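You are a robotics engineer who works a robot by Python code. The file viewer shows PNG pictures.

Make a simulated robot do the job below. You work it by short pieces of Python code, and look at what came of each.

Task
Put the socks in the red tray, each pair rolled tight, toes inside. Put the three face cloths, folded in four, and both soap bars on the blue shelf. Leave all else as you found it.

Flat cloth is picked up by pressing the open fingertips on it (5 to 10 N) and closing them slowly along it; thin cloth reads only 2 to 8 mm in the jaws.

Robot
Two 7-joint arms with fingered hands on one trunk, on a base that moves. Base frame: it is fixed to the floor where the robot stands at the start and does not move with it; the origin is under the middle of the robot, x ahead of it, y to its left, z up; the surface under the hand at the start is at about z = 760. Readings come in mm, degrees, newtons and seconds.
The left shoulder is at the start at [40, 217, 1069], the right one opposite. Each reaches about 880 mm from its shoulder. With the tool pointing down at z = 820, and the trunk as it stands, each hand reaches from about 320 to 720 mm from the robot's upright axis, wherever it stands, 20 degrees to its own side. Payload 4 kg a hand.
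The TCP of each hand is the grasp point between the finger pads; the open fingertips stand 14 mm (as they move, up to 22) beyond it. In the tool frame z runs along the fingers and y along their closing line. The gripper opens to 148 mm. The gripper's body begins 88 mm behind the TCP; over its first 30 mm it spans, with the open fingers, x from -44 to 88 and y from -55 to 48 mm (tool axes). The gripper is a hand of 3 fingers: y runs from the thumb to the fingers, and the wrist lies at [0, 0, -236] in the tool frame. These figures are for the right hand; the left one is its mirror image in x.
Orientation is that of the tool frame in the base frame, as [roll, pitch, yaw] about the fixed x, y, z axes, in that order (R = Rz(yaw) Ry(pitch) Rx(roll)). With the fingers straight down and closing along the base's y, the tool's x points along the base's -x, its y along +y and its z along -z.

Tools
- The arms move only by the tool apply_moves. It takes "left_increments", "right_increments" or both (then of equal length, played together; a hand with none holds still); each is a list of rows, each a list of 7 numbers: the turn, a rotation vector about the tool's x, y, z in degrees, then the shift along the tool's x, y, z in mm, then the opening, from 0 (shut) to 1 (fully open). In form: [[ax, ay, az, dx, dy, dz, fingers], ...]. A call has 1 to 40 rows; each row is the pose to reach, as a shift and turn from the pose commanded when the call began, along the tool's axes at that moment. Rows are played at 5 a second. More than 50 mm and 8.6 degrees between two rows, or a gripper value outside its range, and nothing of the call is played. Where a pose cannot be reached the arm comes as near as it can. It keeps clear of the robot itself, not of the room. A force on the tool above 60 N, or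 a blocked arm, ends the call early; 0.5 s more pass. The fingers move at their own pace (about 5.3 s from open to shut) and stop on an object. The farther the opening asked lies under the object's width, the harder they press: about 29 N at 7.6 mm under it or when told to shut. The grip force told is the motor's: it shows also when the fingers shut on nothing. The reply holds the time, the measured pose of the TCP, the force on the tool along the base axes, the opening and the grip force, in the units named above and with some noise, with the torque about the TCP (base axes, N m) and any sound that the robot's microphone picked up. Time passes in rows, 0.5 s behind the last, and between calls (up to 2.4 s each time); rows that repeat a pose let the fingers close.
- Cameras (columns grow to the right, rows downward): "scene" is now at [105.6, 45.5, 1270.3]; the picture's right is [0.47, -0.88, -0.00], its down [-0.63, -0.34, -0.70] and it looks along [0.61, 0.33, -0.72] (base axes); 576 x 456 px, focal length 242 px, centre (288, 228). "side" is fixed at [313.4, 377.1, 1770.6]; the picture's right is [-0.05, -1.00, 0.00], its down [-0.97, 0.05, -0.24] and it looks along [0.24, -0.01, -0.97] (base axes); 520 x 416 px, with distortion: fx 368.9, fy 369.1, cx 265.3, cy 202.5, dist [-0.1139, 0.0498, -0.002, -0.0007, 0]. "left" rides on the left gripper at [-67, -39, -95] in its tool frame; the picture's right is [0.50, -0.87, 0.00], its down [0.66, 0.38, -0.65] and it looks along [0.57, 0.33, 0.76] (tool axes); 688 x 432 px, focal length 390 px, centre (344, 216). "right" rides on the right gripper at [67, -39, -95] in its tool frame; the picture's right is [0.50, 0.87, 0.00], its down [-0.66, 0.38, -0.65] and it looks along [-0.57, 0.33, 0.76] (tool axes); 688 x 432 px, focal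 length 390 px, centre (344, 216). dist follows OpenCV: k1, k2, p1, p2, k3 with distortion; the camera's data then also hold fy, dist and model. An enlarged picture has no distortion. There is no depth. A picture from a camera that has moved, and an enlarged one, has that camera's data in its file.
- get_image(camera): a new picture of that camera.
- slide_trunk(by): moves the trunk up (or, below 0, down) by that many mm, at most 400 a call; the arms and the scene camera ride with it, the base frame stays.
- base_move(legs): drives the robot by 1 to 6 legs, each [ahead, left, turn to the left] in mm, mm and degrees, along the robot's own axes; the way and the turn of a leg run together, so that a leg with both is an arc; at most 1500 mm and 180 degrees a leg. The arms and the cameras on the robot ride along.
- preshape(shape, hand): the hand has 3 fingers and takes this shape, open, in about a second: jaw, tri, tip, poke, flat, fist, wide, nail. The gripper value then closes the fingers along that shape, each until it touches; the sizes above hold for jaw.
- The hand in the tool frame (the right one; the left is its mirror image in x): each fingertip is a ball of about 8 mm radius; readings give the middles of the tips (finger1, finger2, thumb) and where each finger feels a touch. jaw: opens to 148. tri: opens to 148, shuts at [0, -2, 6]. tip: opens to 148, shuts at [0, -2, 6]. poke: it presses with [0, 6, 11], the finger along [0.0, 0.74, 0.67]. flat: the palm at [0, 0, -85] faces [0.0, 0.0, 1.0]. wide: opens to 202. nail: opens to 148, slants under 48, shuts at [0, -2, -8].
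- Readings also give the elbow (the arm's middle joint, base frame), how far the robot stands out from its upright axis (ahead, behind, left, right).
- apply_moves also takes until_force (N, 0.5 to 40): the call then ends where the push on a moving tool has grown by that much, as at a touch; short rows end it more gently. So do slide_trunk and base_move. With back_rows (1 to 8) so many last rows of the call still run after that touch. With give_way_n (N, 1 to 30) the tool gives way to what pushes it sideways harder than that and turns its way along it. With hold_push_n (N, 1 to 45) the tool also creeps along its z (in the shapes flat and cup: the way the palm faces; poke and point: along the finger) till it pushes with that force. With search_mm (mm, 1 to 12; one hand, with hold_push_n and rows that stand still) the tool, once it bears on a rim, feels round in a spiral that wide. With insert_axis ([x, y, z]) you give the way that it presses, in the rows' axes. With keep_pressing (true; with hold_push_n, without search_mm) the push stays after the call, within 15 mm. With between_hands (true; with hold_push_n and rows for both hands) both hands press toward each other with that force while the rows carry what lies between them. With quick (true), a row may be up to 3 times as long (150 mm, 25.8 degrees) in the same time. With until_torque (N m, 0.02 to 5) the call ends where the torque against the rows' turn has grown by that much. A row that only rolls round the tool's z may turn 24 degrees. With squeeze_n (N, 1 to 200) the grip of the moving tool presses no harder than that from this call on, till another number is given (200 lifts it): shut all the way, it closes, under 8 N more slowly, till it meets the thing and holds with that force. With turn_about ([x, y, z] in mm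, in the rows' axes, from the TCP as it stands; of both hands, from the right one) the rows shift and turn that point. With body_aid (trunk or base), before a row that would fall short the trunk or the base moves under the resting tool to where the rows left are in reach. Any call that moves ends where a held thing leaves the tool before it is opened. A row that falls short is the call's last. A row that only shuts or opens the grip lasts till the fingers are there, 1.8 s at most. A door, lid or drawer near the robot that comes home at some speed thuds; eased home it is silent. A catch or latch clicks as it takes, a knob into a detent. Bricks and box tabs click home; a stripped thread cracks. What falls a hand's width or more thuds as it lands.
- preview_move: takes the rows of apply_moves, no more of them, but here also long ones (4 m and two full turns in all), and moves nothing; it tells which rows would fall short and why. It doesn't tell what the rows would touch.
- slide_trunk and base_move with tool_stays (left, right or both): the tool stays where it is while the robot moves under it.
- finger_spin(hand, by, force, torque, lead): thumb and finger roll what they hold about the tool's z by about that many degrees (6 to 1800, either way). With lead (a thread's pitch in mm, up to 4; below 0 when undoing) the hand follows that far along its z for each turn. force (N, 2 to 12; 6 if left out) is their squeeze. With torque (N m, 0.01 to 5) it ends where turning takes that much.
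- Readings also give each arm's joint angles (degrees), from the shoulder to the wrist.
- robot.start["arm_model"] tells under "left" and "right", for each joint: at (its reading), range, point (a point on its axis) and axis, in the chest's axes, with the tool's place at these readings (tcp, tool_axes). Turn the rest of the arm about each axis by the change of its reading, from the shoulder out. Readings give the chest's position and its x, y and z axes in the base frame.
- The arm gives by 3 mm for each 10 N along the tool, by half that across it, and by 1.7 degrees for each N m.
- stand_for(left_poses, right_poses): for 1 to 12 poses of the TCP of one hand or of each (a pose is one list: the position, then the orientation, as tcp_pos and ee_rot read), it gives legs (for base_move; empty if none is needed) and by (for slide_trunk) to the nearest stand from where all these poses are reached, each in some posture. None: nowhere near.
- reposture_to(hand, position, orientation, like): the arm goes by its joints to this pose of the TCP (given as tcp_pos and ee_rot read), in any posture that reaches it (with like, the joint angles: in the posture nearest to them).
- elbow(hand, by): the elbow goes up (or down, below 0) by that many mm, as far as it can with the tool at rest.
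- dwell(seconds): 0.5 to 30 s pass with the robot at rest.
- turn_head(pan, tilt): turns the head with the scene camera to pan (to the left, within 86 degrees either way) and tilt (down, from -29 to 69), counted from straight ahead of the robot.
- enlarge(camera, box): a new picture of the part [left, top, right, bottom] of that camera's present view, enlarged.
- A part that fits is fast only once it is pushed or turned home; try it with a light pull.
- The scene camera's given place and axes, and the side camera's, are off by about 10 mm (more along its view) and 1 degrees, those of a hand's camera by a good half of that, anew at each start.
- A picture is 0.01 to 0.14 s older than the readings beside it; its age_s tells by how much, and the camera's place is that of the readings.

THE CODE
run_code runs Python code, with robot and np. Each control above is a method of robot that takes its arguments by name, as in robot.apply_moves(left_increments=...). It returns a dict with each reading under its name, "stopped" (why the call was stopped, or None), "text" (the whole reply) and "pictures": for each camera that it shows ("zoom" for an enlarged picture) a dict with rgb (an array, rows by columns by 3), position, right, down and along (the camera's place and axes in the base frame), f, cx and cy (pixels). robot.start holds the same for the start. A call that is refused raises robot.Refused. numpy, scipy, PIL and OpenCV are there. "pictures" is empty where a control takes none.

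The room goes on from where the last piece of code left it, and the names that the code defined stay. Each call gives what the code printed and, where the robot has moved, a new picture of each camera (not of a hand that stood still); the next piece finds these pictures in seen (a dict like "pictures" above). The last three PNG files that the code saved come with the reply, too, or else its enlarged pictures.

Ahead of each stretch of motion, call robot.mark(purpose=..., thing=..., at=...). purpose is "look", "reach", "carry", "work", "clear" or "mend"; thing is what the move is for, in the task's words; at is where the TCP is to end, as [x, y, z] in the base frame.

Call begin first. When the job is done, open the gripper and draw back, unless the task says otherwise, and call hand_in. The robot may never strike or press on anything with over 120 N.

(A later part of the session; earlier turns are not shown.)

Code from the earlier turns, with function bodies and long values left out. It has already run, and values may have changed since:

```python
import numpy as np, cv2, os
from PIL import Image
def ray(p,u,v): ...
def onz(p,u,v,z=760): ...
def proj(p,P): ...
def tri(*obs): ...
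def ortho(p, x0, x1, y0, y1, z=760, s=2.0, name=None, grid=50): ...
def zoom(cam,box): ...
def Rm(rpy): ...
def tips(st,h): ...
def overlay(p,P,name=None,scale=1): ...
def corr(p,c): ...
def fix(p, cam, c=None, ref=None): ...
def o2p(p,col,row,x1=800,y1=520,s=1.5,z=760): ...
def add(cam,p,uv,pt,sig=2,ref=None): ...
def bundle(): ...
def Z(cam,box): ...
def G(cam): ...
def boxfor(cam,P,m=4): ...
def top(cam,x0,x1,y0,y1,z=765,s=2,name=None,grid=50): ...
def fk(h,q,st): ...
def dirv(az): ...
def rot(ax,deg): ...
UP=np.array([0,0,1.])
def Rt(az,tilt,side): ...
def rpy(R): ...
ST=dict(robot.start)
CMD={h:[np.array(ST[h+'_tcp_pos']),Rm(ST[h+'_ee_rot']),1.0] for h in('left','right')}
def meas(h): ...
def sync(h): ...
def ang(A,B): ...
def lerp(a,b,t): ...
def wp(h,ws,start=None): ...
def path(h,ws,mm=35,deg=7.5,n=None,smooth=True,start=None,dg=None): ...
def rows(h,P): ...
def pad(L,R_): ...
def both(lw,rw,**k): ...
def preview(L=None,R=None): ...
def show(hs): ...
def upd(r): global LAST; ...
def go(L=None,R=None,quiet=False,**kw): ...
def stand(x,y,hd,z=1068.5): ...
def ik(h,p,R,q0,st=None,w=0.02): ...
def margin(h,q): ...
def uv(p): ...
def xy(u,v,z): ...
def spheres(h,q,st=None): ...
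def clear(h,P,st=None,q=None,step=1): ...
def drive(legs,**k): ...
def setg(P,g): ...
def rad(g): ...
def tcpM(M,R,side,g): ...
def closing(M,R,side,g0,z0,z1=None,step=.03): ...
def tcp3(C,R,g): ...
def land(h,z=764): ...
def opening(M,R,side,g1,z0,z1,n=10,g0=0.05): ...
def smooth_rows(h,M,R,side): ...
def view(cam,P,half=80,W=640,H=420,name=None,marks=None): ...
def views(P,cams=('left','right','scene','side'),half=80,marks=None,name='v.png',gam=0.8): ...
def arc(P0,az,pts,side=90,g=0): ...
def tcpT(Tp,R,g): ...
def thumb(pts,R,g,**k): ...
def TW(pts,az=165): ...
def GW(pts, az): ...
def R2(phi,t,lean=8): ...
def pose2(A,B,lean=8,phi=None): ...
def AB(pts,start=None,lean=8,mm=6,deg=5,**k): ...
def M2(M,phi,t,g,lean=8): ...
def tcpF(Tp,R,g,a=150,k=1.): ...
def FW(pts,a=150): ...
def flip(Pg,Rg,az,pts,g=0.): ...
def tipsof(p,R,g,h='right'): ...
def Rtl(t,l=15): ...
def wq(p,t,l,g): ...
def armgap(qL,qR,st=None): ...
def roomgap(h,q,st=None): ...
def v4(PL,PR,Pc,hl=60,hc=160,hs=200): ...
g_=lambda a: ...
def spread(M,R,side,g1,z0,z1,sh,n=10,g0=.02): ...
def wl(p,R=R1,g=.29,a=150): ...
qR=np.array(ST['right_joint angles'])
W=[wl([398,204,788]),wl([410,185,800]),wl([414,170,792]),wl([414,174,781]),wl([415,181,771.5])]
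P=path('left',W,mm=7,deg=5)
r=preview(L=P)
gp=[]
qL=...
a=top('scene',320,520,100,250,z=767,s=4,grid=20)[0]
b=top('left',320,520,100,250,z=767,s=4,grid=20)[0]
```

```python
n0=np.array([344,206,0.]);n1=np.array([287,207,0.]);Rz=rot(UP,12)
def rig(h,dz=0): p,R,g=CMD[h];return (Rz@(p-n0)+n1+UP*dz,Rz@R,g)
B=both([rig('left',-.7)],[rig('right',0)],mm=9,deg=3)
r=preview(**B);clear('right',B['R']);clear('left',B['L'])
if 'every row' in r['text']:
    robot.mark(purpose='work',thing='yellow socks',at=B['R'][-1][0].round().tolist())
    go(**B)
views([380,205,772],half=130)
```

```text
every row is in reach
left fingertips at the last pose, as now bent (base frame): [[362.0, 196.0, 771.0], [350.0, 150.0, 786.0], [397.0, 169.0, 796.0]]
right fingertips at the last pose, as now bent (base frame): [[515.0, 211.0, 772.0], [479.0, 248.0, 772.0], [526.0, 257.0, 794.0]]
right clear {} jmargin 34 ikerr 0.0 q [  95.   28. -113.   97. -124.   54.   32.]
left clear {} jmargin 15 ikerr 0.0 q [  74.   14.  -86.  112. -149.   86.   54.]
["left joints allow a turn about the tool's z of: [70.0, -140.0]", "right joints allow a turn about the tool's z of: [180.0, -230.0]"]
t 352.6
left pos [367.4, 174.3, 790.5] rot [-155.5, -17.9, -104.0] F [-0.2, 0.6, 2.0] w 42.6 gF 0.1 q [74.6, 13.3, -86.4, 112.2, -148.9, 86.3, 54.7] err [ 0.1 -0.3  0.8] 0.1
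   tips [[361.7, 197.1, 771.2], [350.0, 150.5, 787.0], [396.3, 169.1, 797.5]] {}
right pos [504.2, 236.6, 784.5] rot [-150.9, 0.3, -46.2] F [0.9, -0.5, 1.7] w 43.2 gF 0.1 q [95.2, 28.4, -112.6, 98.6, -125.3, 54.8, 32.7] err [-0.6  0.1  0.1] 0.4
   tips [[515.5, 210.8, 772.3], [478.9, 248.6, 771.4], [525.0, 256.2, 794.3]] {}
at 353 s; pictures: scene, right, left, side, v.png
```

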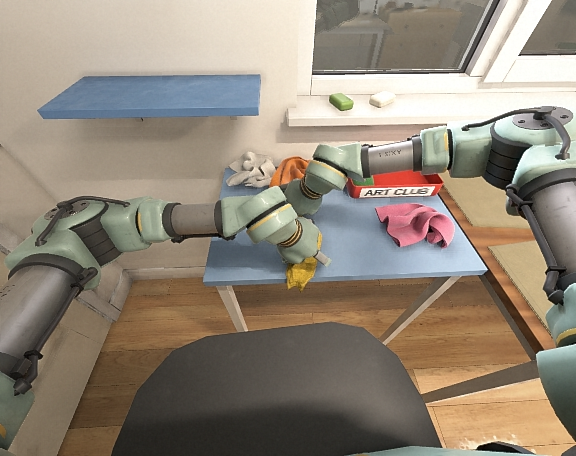

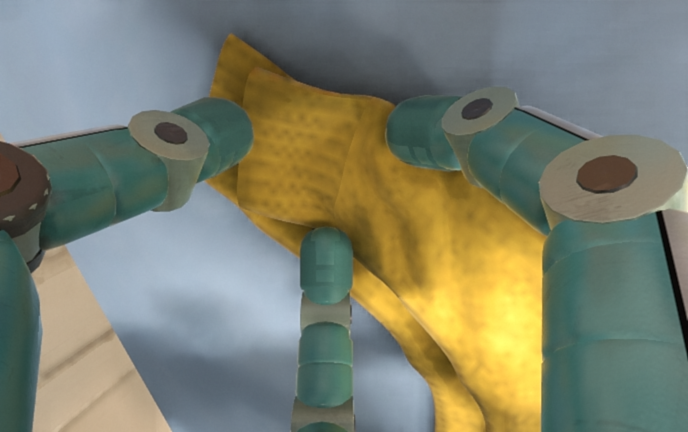

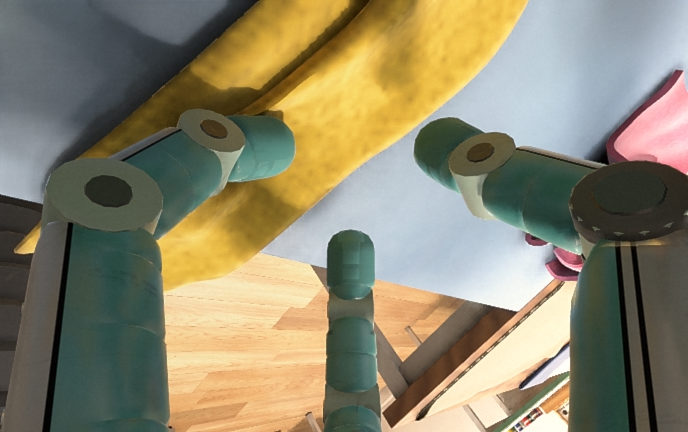

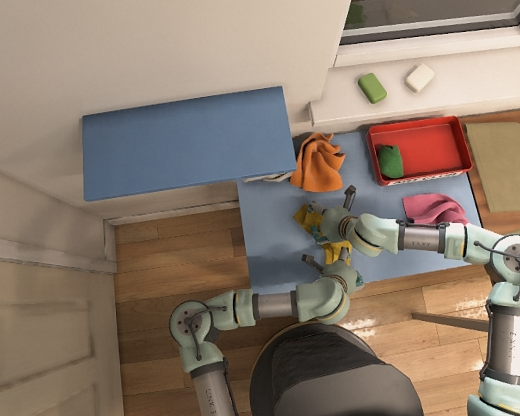

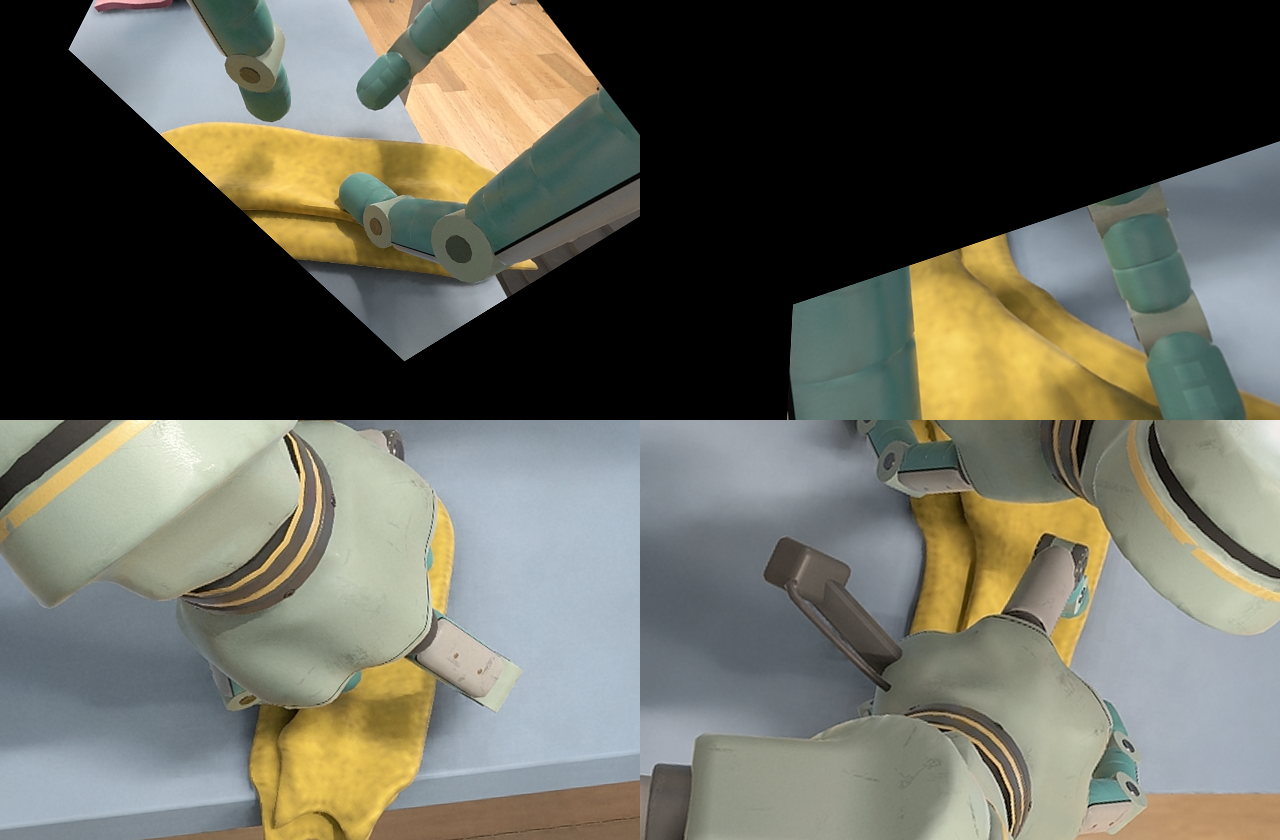

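```python
pl,Rl,gl=CMD['left'];pr,Rr,gr=CMD['right']
RW=Rt(69,28,210)
lw=[(pl+[0,3,25],Rl,.3),(np.array([372,270,850.]),lerp([0,Rl,0],[0,RW,0],.5)[1],.6),(np.array([385,450,845.]),RW,.9)]
rw=[(pr+[0,0,25],Rr,.3),(pr+[-35,-15,50],Rr,.35),(np.array([380,195,845.]),Rt(185,32,132),.45)]+FW([([266,210,792],170,38,.52)])
B=both(lw,rw,mm=24,deg=6,dg=.04)
def chk(L=None,R=None,pr_=True):
    L,R=pad(L,R);qL=np.array(ST['left_joint angles']);qR=np.array(ST['right_joint angles']);gp=[];rg=[]
    for i in range(len(L or R)):
        if L:qL,e=ik('left',L[i][0],L[i][1],qL)
        if R:qR,e=ik('right',R[i][0],R[i][1],qR)
        gp.append(armgap(qL,qR)+(i,));rg+=[roomgap(h,q)+(h,i) for h,q,P in(('left',qL,L),('right',qR,R)) if P]
    if pr_:print('arms',min(gp),'room',min(rg),'qL',qL.round(),'qR',qR.round())
    return min(gp)[0],min(rg)[0]
r=preview(**B);c=chk(**B);print(len(B['L']))
q=clear('right',FW([([302,204,746],170,43,.52),([275,208,746],170,43,.52),([312,202,779],170,43,.1)]))
if 'every row' in r['text'] and min(c)>15:
    robot.mark(purpose='reach',thing='yellow socks',at=B['R'][-1][0].round().tolist())
    go(**B)
views([330,205,768],half=90)
Image.fromarray(g_(top('side',260,560,130,330,z=765,s=3,grid=20)[0])).save('t.png')
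```

```text
every row is in reach
left fingertips at the last pose, as now bent (base frame): [[364.0, 469.0, 833.0], [374.0, 423.0, 854.0], [413.0, 450.0, 833.0]]
right fingertips at the last pose, as now bent (base frame): [[309.0, 176.0, 829.0], [279.0, 208.0, 802.0], [318.0, 227.0, 830.0]]
arms (6, 'palm', 'palm', 4) room (38, 'wrist2', 'shelf', 'left', 15) qL [  82.   38.  -79.   81. -104.  108.    7.] qR [ 111.   -1. -124.  138. -149.  106.   68.]
16
right clear {} jmargin 5 ikerr 0.0 q [ 108.   -5. -132.  135. -157.  108.   72.]
at 353 s; pictures: scene, side, v.png, t.png
```

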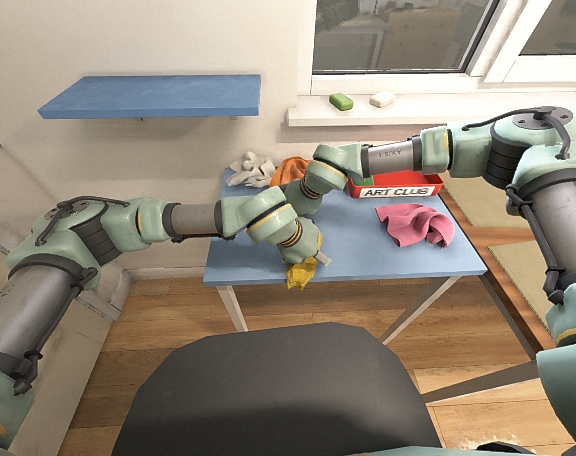

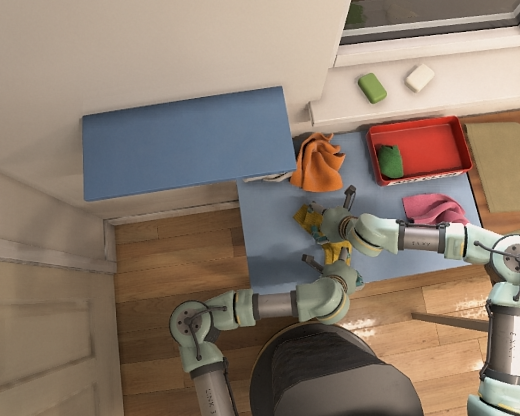

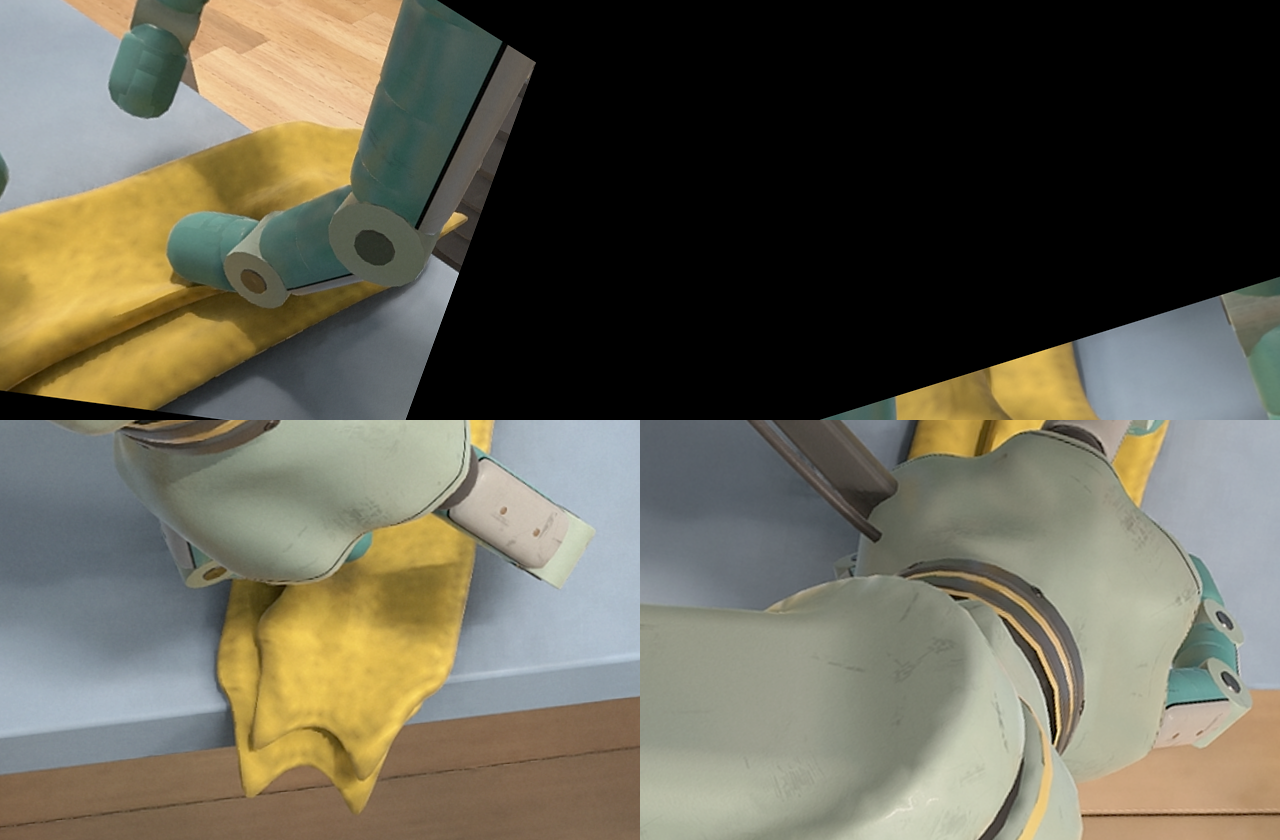

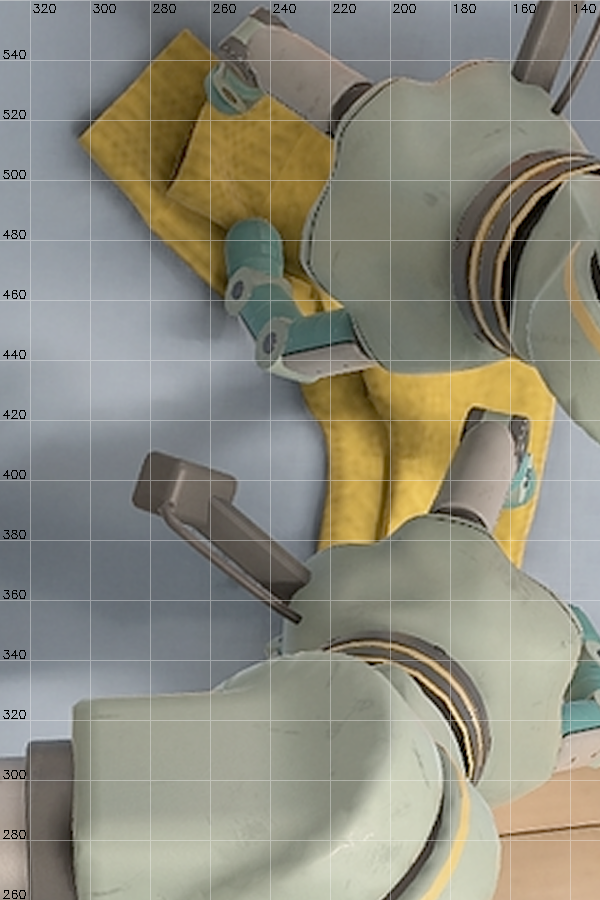

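```python
PL=path('left',lw,mm=24,deg=6,dg=.04)
PR=path('right',[(pr+[3,-3,30],Rr,.3)],n=5)
PR+=path('right',rw[1:],mm=24,deg=6,dg=.04,start=PR[-1])
r=preview(L=PL,R=PR);c=chk(L=PL,R=PR);print(len(PL),len(PR))
if 'every row' in r['text'] and min(c)>15:
    robot.mark(purpose='reach',thing='yellow socks',at=PR[-1][0].round().tolist())
    go(L=PL,R=PR)
views([330,205,768],half=90)
Image.fromarray(g_(top('side',260,560,130,330,z=765,s=3,grid=20)[0])).save('t.png')
```

```text
every row is in reach
left fingertips at the last pose, as now bent (base frame): [[364.0, 469.0, 833.0], [374.0, 423.0, 854.0], [413.0, 450.0, 833.0]]
right fingertips at the last pose, as now bent (base frame): [[309.0, 176.0, 829.0], [279.0, 208.0, 802.0], [318.0, 227.0, 830.0]]
arms (25, 'palm', 'wrist', 0) room (38, 'wrist2', 'shelf', 'left', 15) qL [  82.   38.  -79.   81. -104.  108.    7.] qR [ 111.   -1. -124.  138. -149.  106.   68.]
16 15
["left joints allow a turn about the tool's z of: [180.0, -170.0]", "right joints allow a turn about the tool's z of: [120.0, -110.0]"]
t 357.0
left pos [385.1, 449.5, 845.0] rot [165.1, -24.0, -77.7] F [0.0, 0.1, 0.4] w 132.8 gF 0.0 q [83.1, 38.7, -80.1, 82.4, -103.1, 107.2, 8.8] err [ 0.1 -0.5  0. ] 0.1
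   tips [[334.9, 500.7, 821.8], [360.0, 384.6, 874.8], [457.4, 454.4, 822.3]] {}
right pos [298.1, 205.8, 826.0] rot [-158.4, -32.2, -46.4] F [1.3, 0.3, -1.0] w 76.3 gF 0.0 q [112.5, -1.6, -123.4, 139.5, -148.1, 106.0, 69.6] err [-0.3  1.5  0.7] 0.2
   tips [[312.2, 163.3, 835.4], [265.5, 211.5, 793.7], [326.0, 241.5, 835.3]] {}
at 357 s; pictures: scene, right, left, side, v.png, t.png
```

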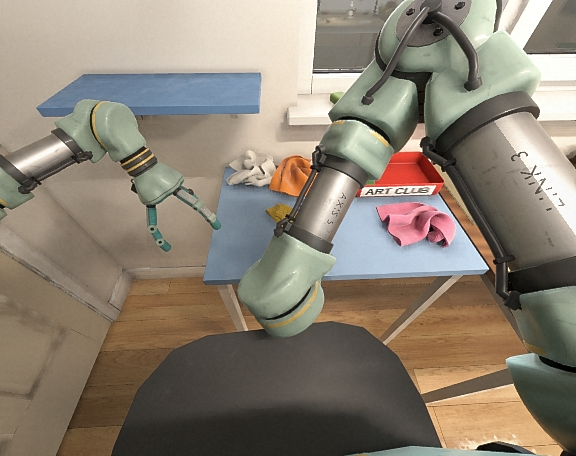

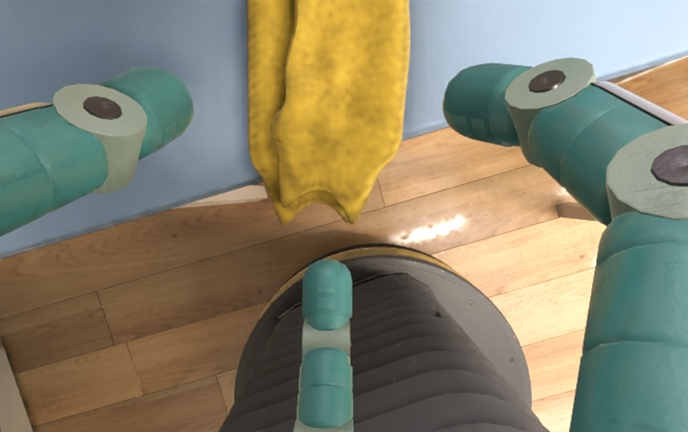

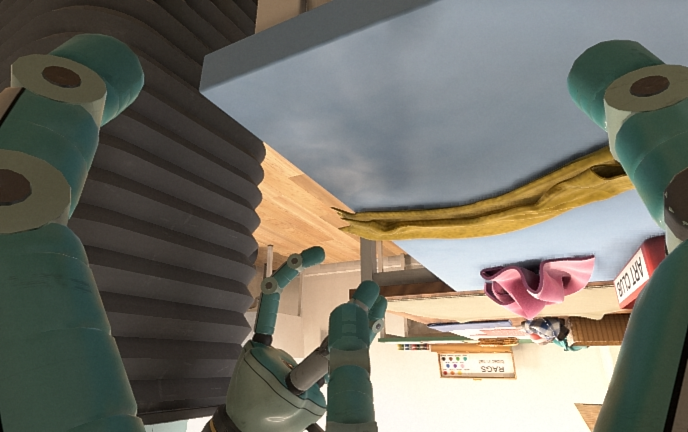

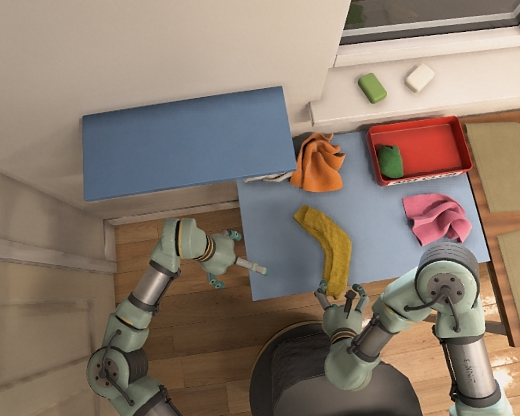

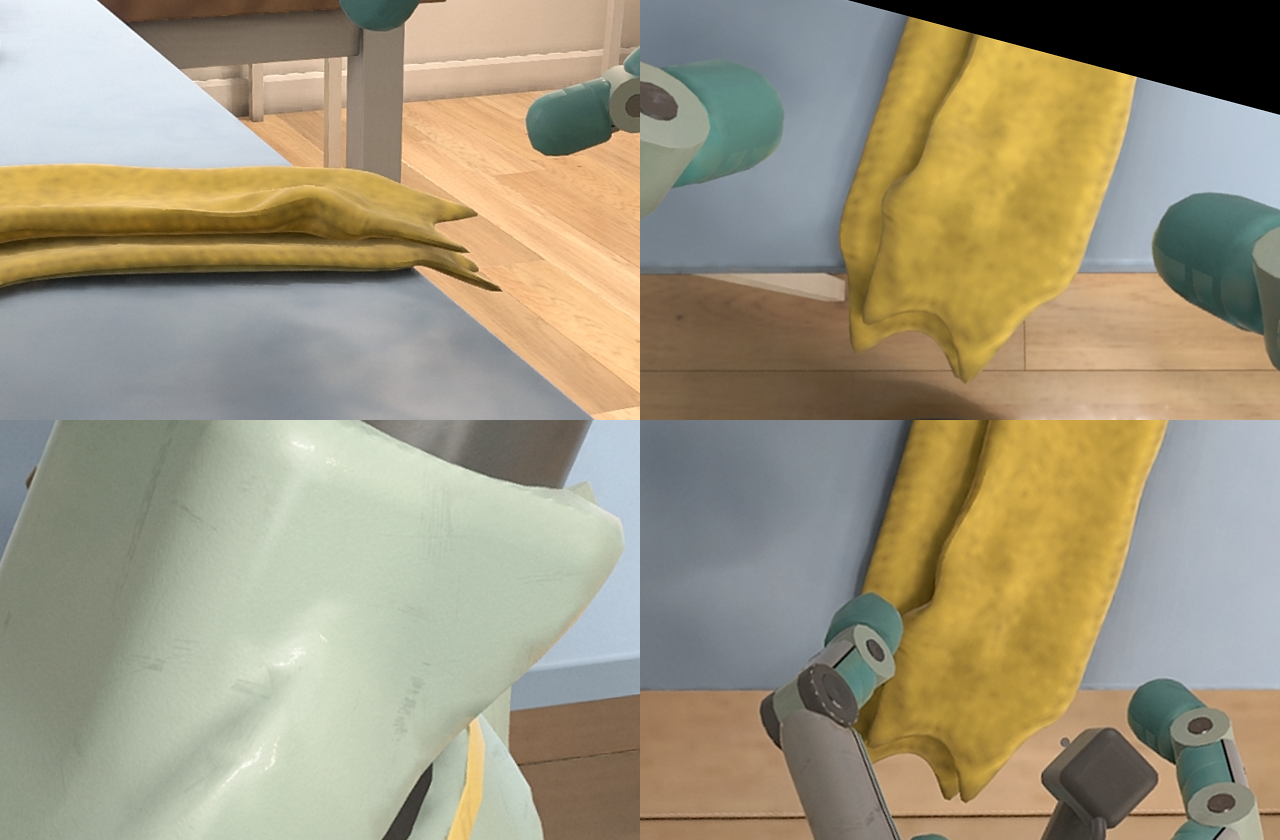

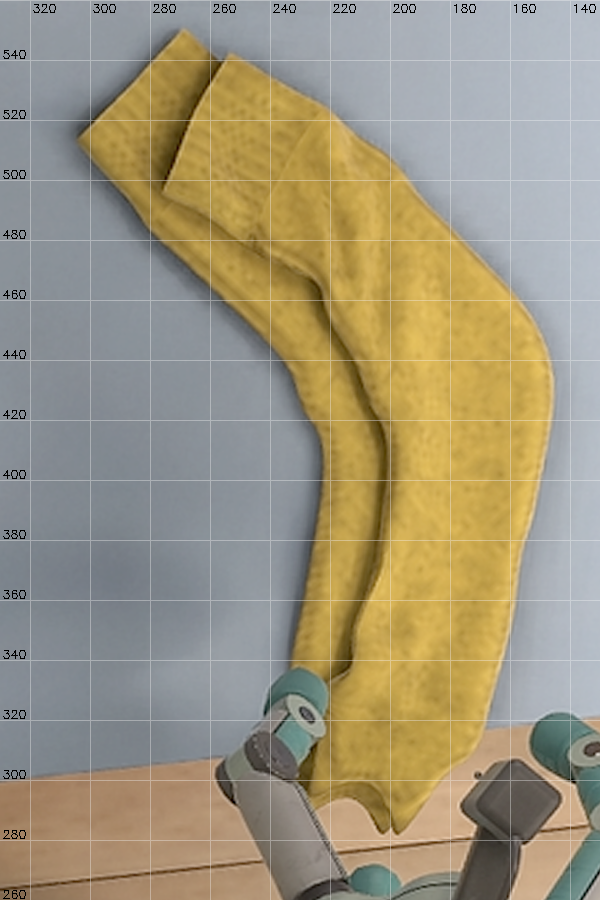

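```python
az=170
W=FW([([262,212,766],az,43,.5),([272,211,749],az,43,.5),([300,209,749],az,43,.48),([301,209,760],az,43,.42),([303,208.5,770],az,43,.32),([305,208,774],az,43,.18),([305,208,774],az,43,.06)])
P=path('right',W[:3],mm=11,deg=5,dg=.036)
P+=path('right',W[3:],mm=7,dg=.033,start=P[-1])
P+=[[P[-1][0],P[-1][1],0.]]*3
print(len(P))
r=preview(R=P)
if 'every row' in r['text']:
    robot.mark(purpose='reach',thing='yellow socks',at=P[-1][0].round().tolist())
    go(R=P,squeeze_n=4)
views([325,205,775],half=80)
```

```text
23
every row is in reach
right fingertips at the last pose, as now bent (base frame): [[323.0, 164.0, 798.0], [281.0, 213.0, 751.0], [337.0, 243.0, 798.0]]
['left_mean force: [-0.31, 0.55, 0.33]', 'right_mean force: [1.51, -0.18, -1.08]', "right joints allow a turn about the tool's z of: [110.0, -70.0]"]
t 362.8
right pos [309.3, 207.2, 786.1] rot [-154.7, -36.3, -48.6] F [1.8, 0.4, -1.0] w 11.0 gF 3.9 q [107.7, -8.2, -132.5, 136.1, -156.8, 108.4, 75.5] err [-0.6  0.1 -0.8] 0.3
   tips [[314.3, 198.3, 787.1], [304.6, 208.1, 776.5], [317.6, 214.2, 786.6]] {}
at 363 s; pictures: scene, right, side, v.png
```

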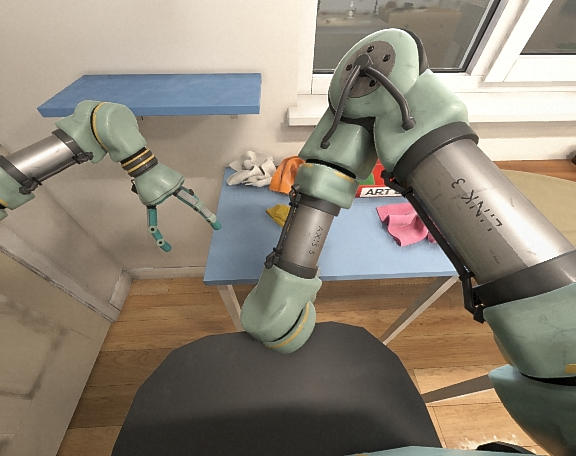

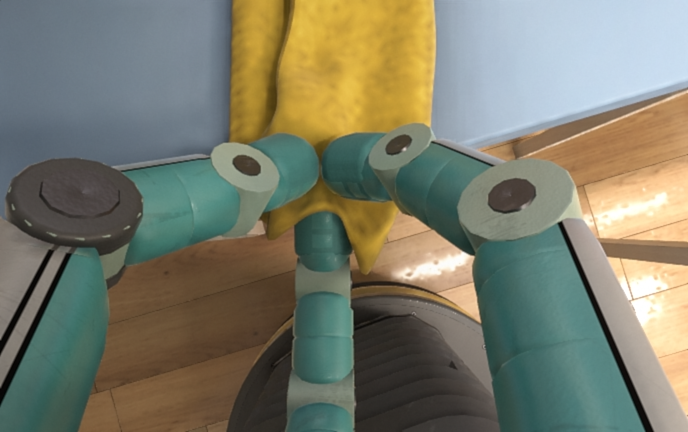

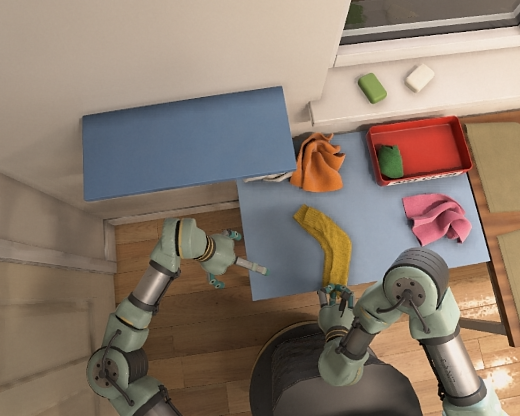

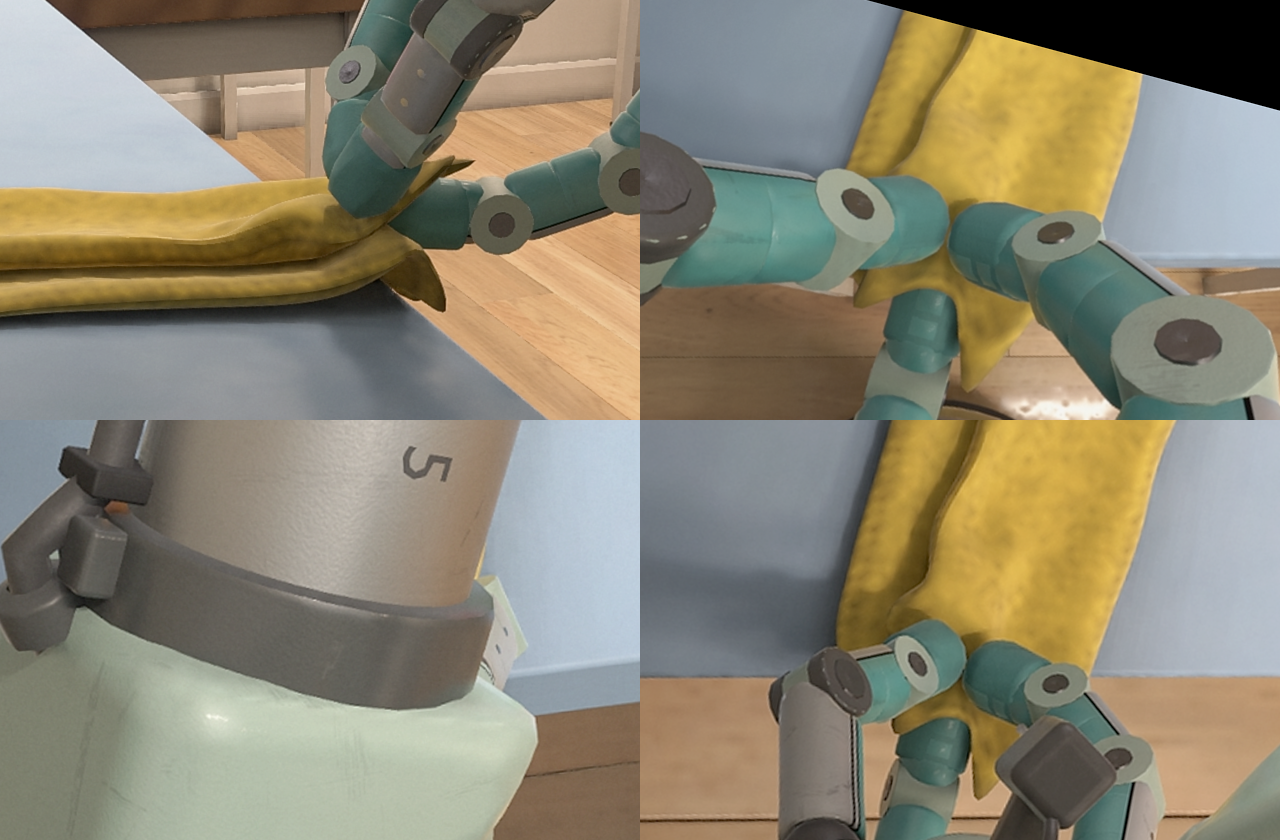

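```python
W=[([317,206,798],Rt(az,20,150),0),([329,204,802],Rt(az,-5,150),0),([343,202,799],Rt(az,-25,150),0),([355,200,789],Rt(az,-42,150),0)]
P=path('right',W,mm=10,deg=6.5)
r=preview(R=P);c=chk(R=P)
if 'every row' in r['text']:
    robot.mark(purpose='work',thing='yellow socks',at=P[-1][0].round().tolist())
    go(R=P)
views([345,200,775],half=70)
```

```text
every row is in reach
right fingertips at the last pose, as now bent (base frame): [[355.0, 192.0, 782.0], [345.0, 202.0, 793.0], [357.0, 208.0, 782.0]]
arms (193, 'palm', 'wrist', 7) room (21, 'cam', 'table', 'right', 13) qL [  83.   39.  -80.   82. -103.  107.    9.] qR [  90.   19. -111.   69.  -78.  107.  -33.]
["right joints allow a turn about the tool's z of: [220.0, -140.0]"]
t 366.0
right pos [355.3, 200.1, 788.7] rot [156.1, 35.5, -47.9] F [-0.6, 0.9, 1.5] w 10.7 gF 4.0 q [90.9, 20.0, -112.6, 71.6, -76.0, 104.9, -31.8] err [ 0.3  0.1 -0.3] 0.4
   tips [[355.4, 192.1, 782.3], [345.5, 201.9, 792.6], [357.8, 208.1, 781.9]] {}
at 366 s; pictures: scene, right, side, v.png
```

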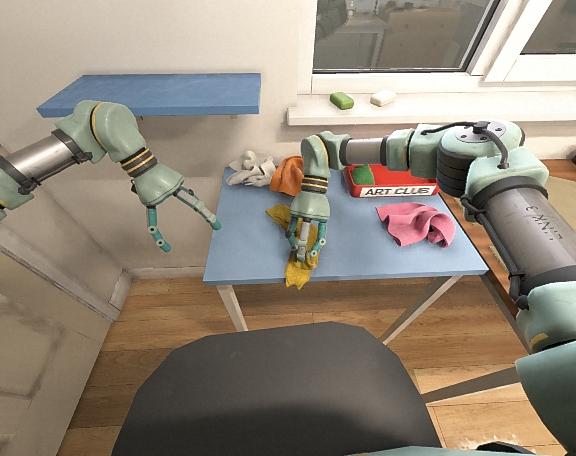

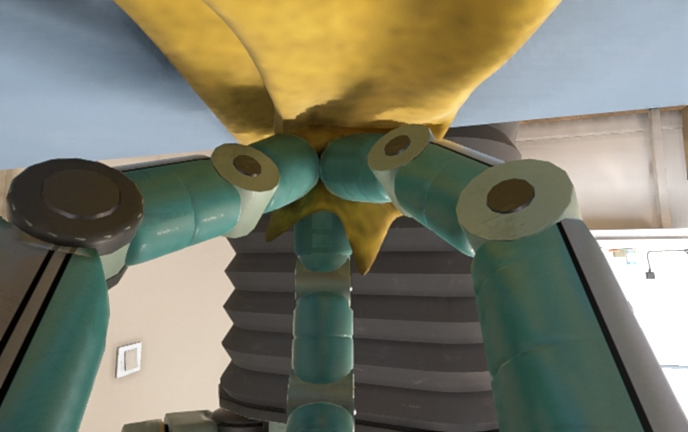

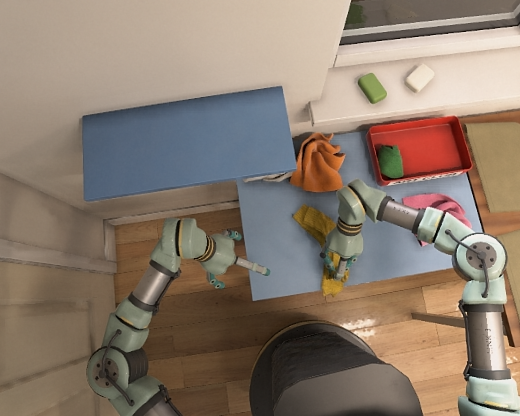

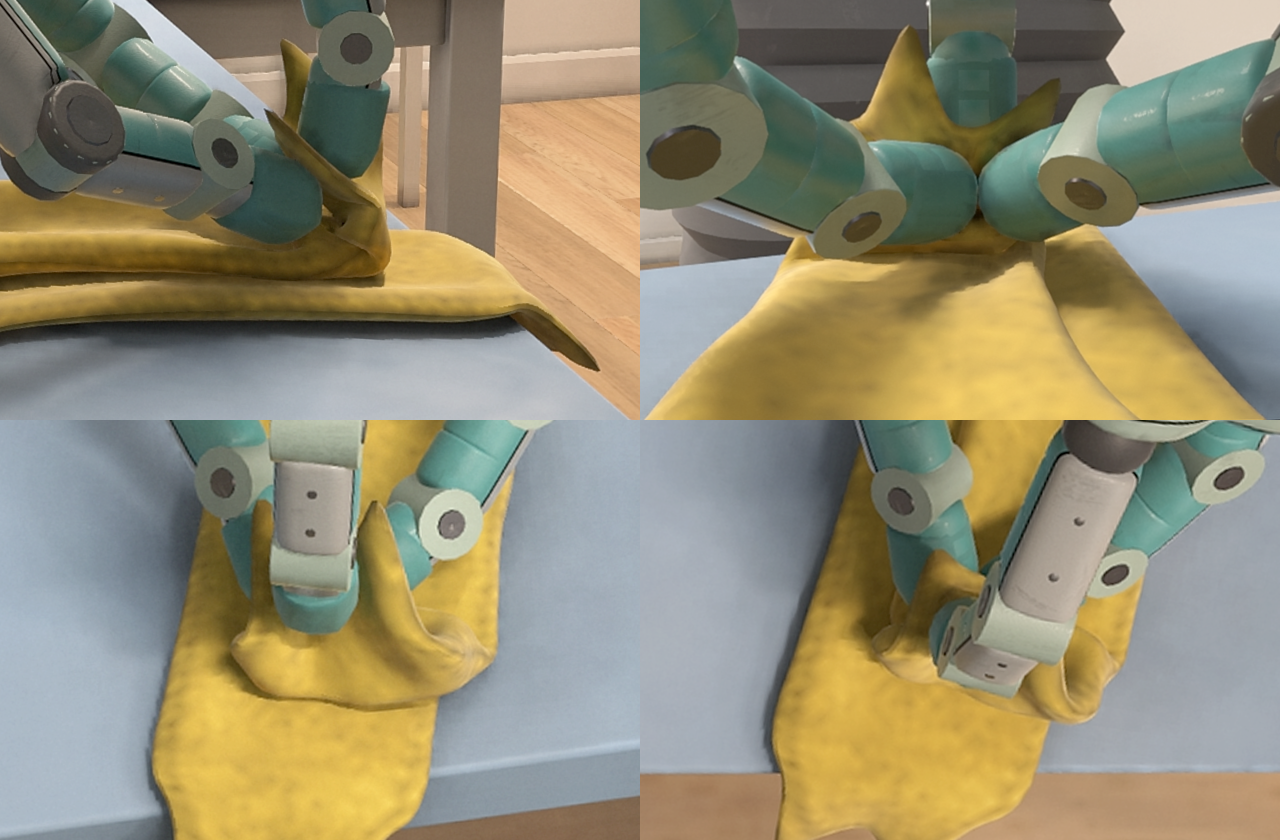

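```python
W=FW([([347,201.6,794],az,-33,.12),([349,201.3,794],az,-24,.2),([352,201,793],az,-17,.29),([354,200.5,786],az,-5,.35),([354,200.5,778],az,6,.35),([354,200.5,772.3],az,12,.35)])
P=path('right',W,mm=5,deg=5,dg=.036)
P+=path('right',FW([([338,203.3,772.3],az,16,.35)]),mm=6,start=P[-1])
for w in P[::2]: print(round(w[2],2),tipsof(*w).round().tolist())
r=preview(R=P)
if 'every row' in r['text']:
    robot.mark(purpose='work',thing='yellow socks',at=P[-1][0].round().tolist())
    go(R=P)
views([335,200,770],half=70)
```

```text
0.04 [[356.0, 190.0, 781.0], [346.0, 202.0, 791.0], [360.0, 209.0, 781.0]]
0.11 [[364.0, 185.0, 780.0], [347.0, 202.0, 794.0], [369.0, 212.0, 780.0]]
0.18 [[373.0, 179.0, 780.0], [348.0, 201.0, 794.0], [379.0, 214.0, 780.0]]
0.25 [[383.0, 172.0, 780.0], [351.0, 201.0, 794.0], [391.0, 217.0, 780.0]]
0.31 [[393.0, 166.0, 780.0], [353.0, 201.0, 791.0], [402.0, 219.0, 780.0]]
0.35 [[398.0, 163.0, 782.0], [354.0, 201.0, 784.0], [409.0, 221.0, 782.0]]
0.35 [[399.0, 163.0, 783.0], [354.0, 201.0, 777.0], [409.0, 221.0, 783.0]]
0.35 [[392.0, 164.0, 784.0], [349.0, 201.0, 772.0], [402.0, 222.0, 784.0]]
0.35 [[381.0, 166.0, 786.0], [338.0, 203.0, 772.0], [391.0, 224.0, 786.0]]
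every row is in reach
right fingertips at the last pose, as now bent (base frame): [[373.0, 190.0, 785.0], [360.0, 200.0, 780.0], [376.0, 205.0, 785.0]]
["right joints allow a turn about the tool's z of: [170.0, -230.0]"]
t 370.3
right pos [368.5, 197.6, 788.0] rot [-171.9, -13.6, -41.0] F [1.8, 0.0, 1.8] w 51.0 gF 0.0 q [106.7, 18.3, -121.2, 119.4, -126.4, 80.2, 40.1] err [ 0.  -0.3  0.6] 0.2
   tips [[381.1, 165.6, 786.9], [340.0, 202.6, 773.8], [391.0, 223.8, 787.5]] {}
at 370 s; pictures: scene, right, side, v.png
```

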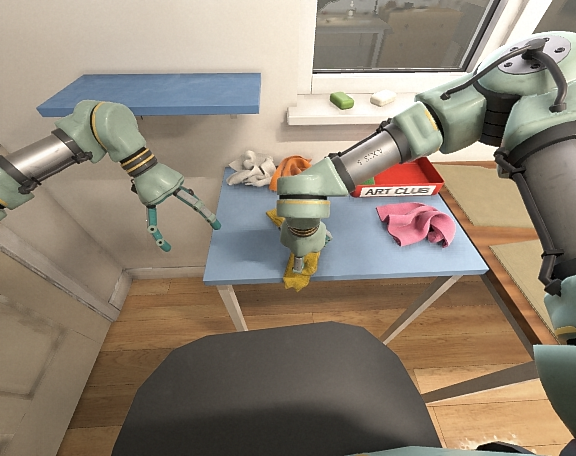

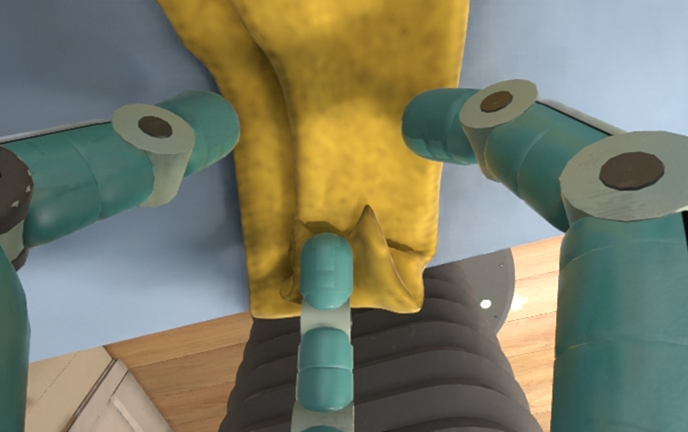

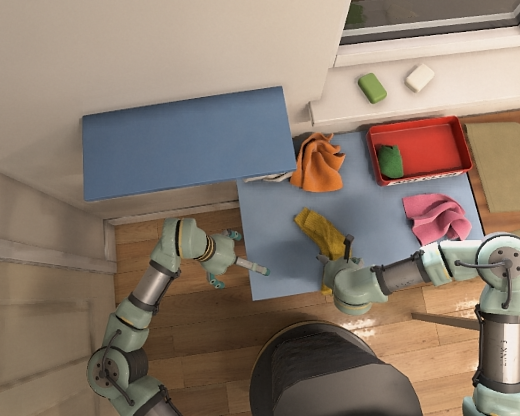

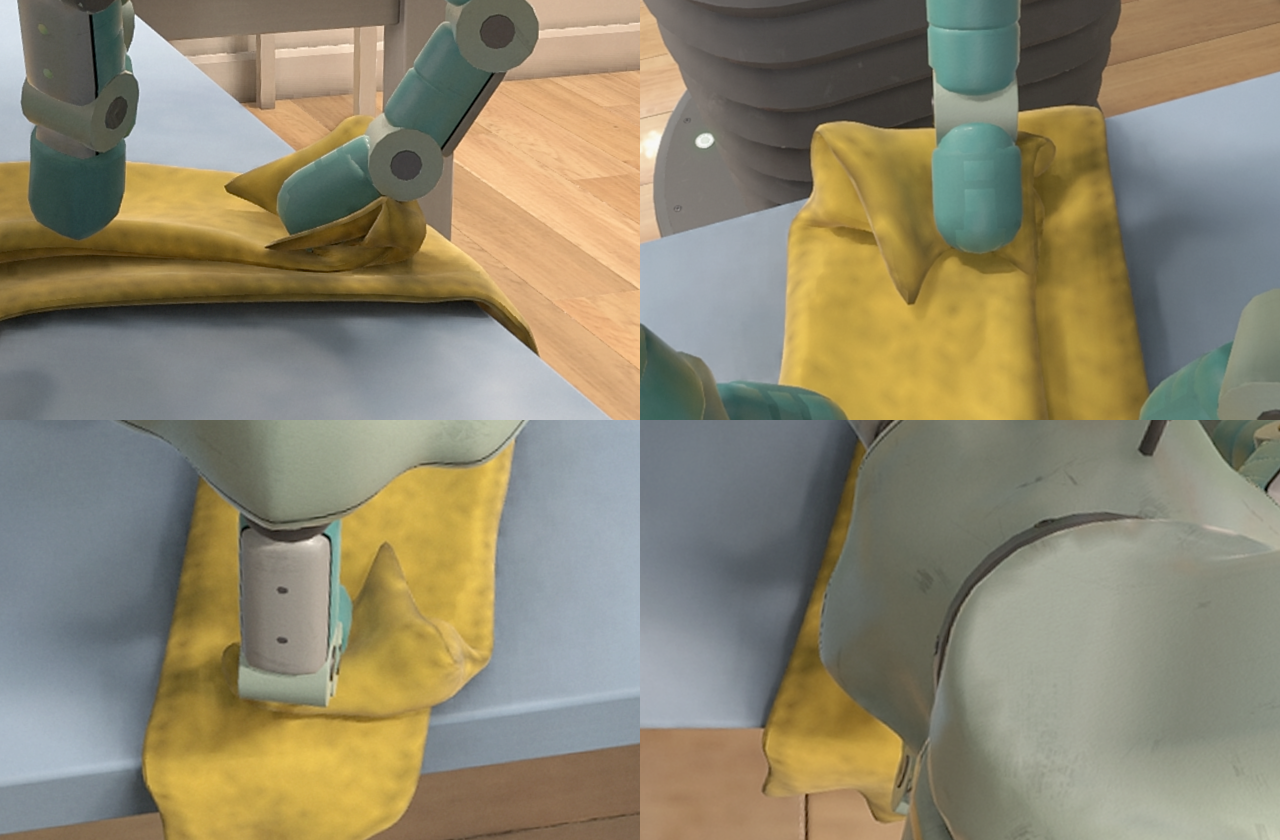

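```python
W=FW([([337,203.5,786],az,19,.38),([320,206,797],az,25,.46),([285,211,792],az,35,.58),([260,214,760],az,43,.7)])
P=path('right',W,mm=12,deg=5,dg=.036)
r=preview(R=P)
if 'every row' in r['text']:
    robot.mark(purpose='reach',thing='yellow socks',at=P[-1][0].round().tolist())
    go(R=P)
views([310,205,755],half=75)
```

```text
every row is in reach
right fingertips at the last pose, as now bent (base frame): [[310.0, 175.0, 812.0], [280.0, 211.0, 778.0], [320.0, 233.0, 812.0]]
["right joints allow a turn about the tool's z of: [110.0, -70.0]"]
t 373.0
right pos [298.7, 207.2, 805.0] rot [-154.8, -36.0, -48.3] F [1.2, -0.1, -1.7] w 100.6 gF 0.1 q [110.5, -8.5, -129.8, 138.7, -153.8, 108.6, 76.3] err [-0.3  0.1 -0.2] 0.3
   tips [[314.7, 152.5, 819.5], [259.5, 214.0, 760.8], [333.5, 253.1, 821.0]] {}
at 373 s; pictures: scene, right, side, v.png
```

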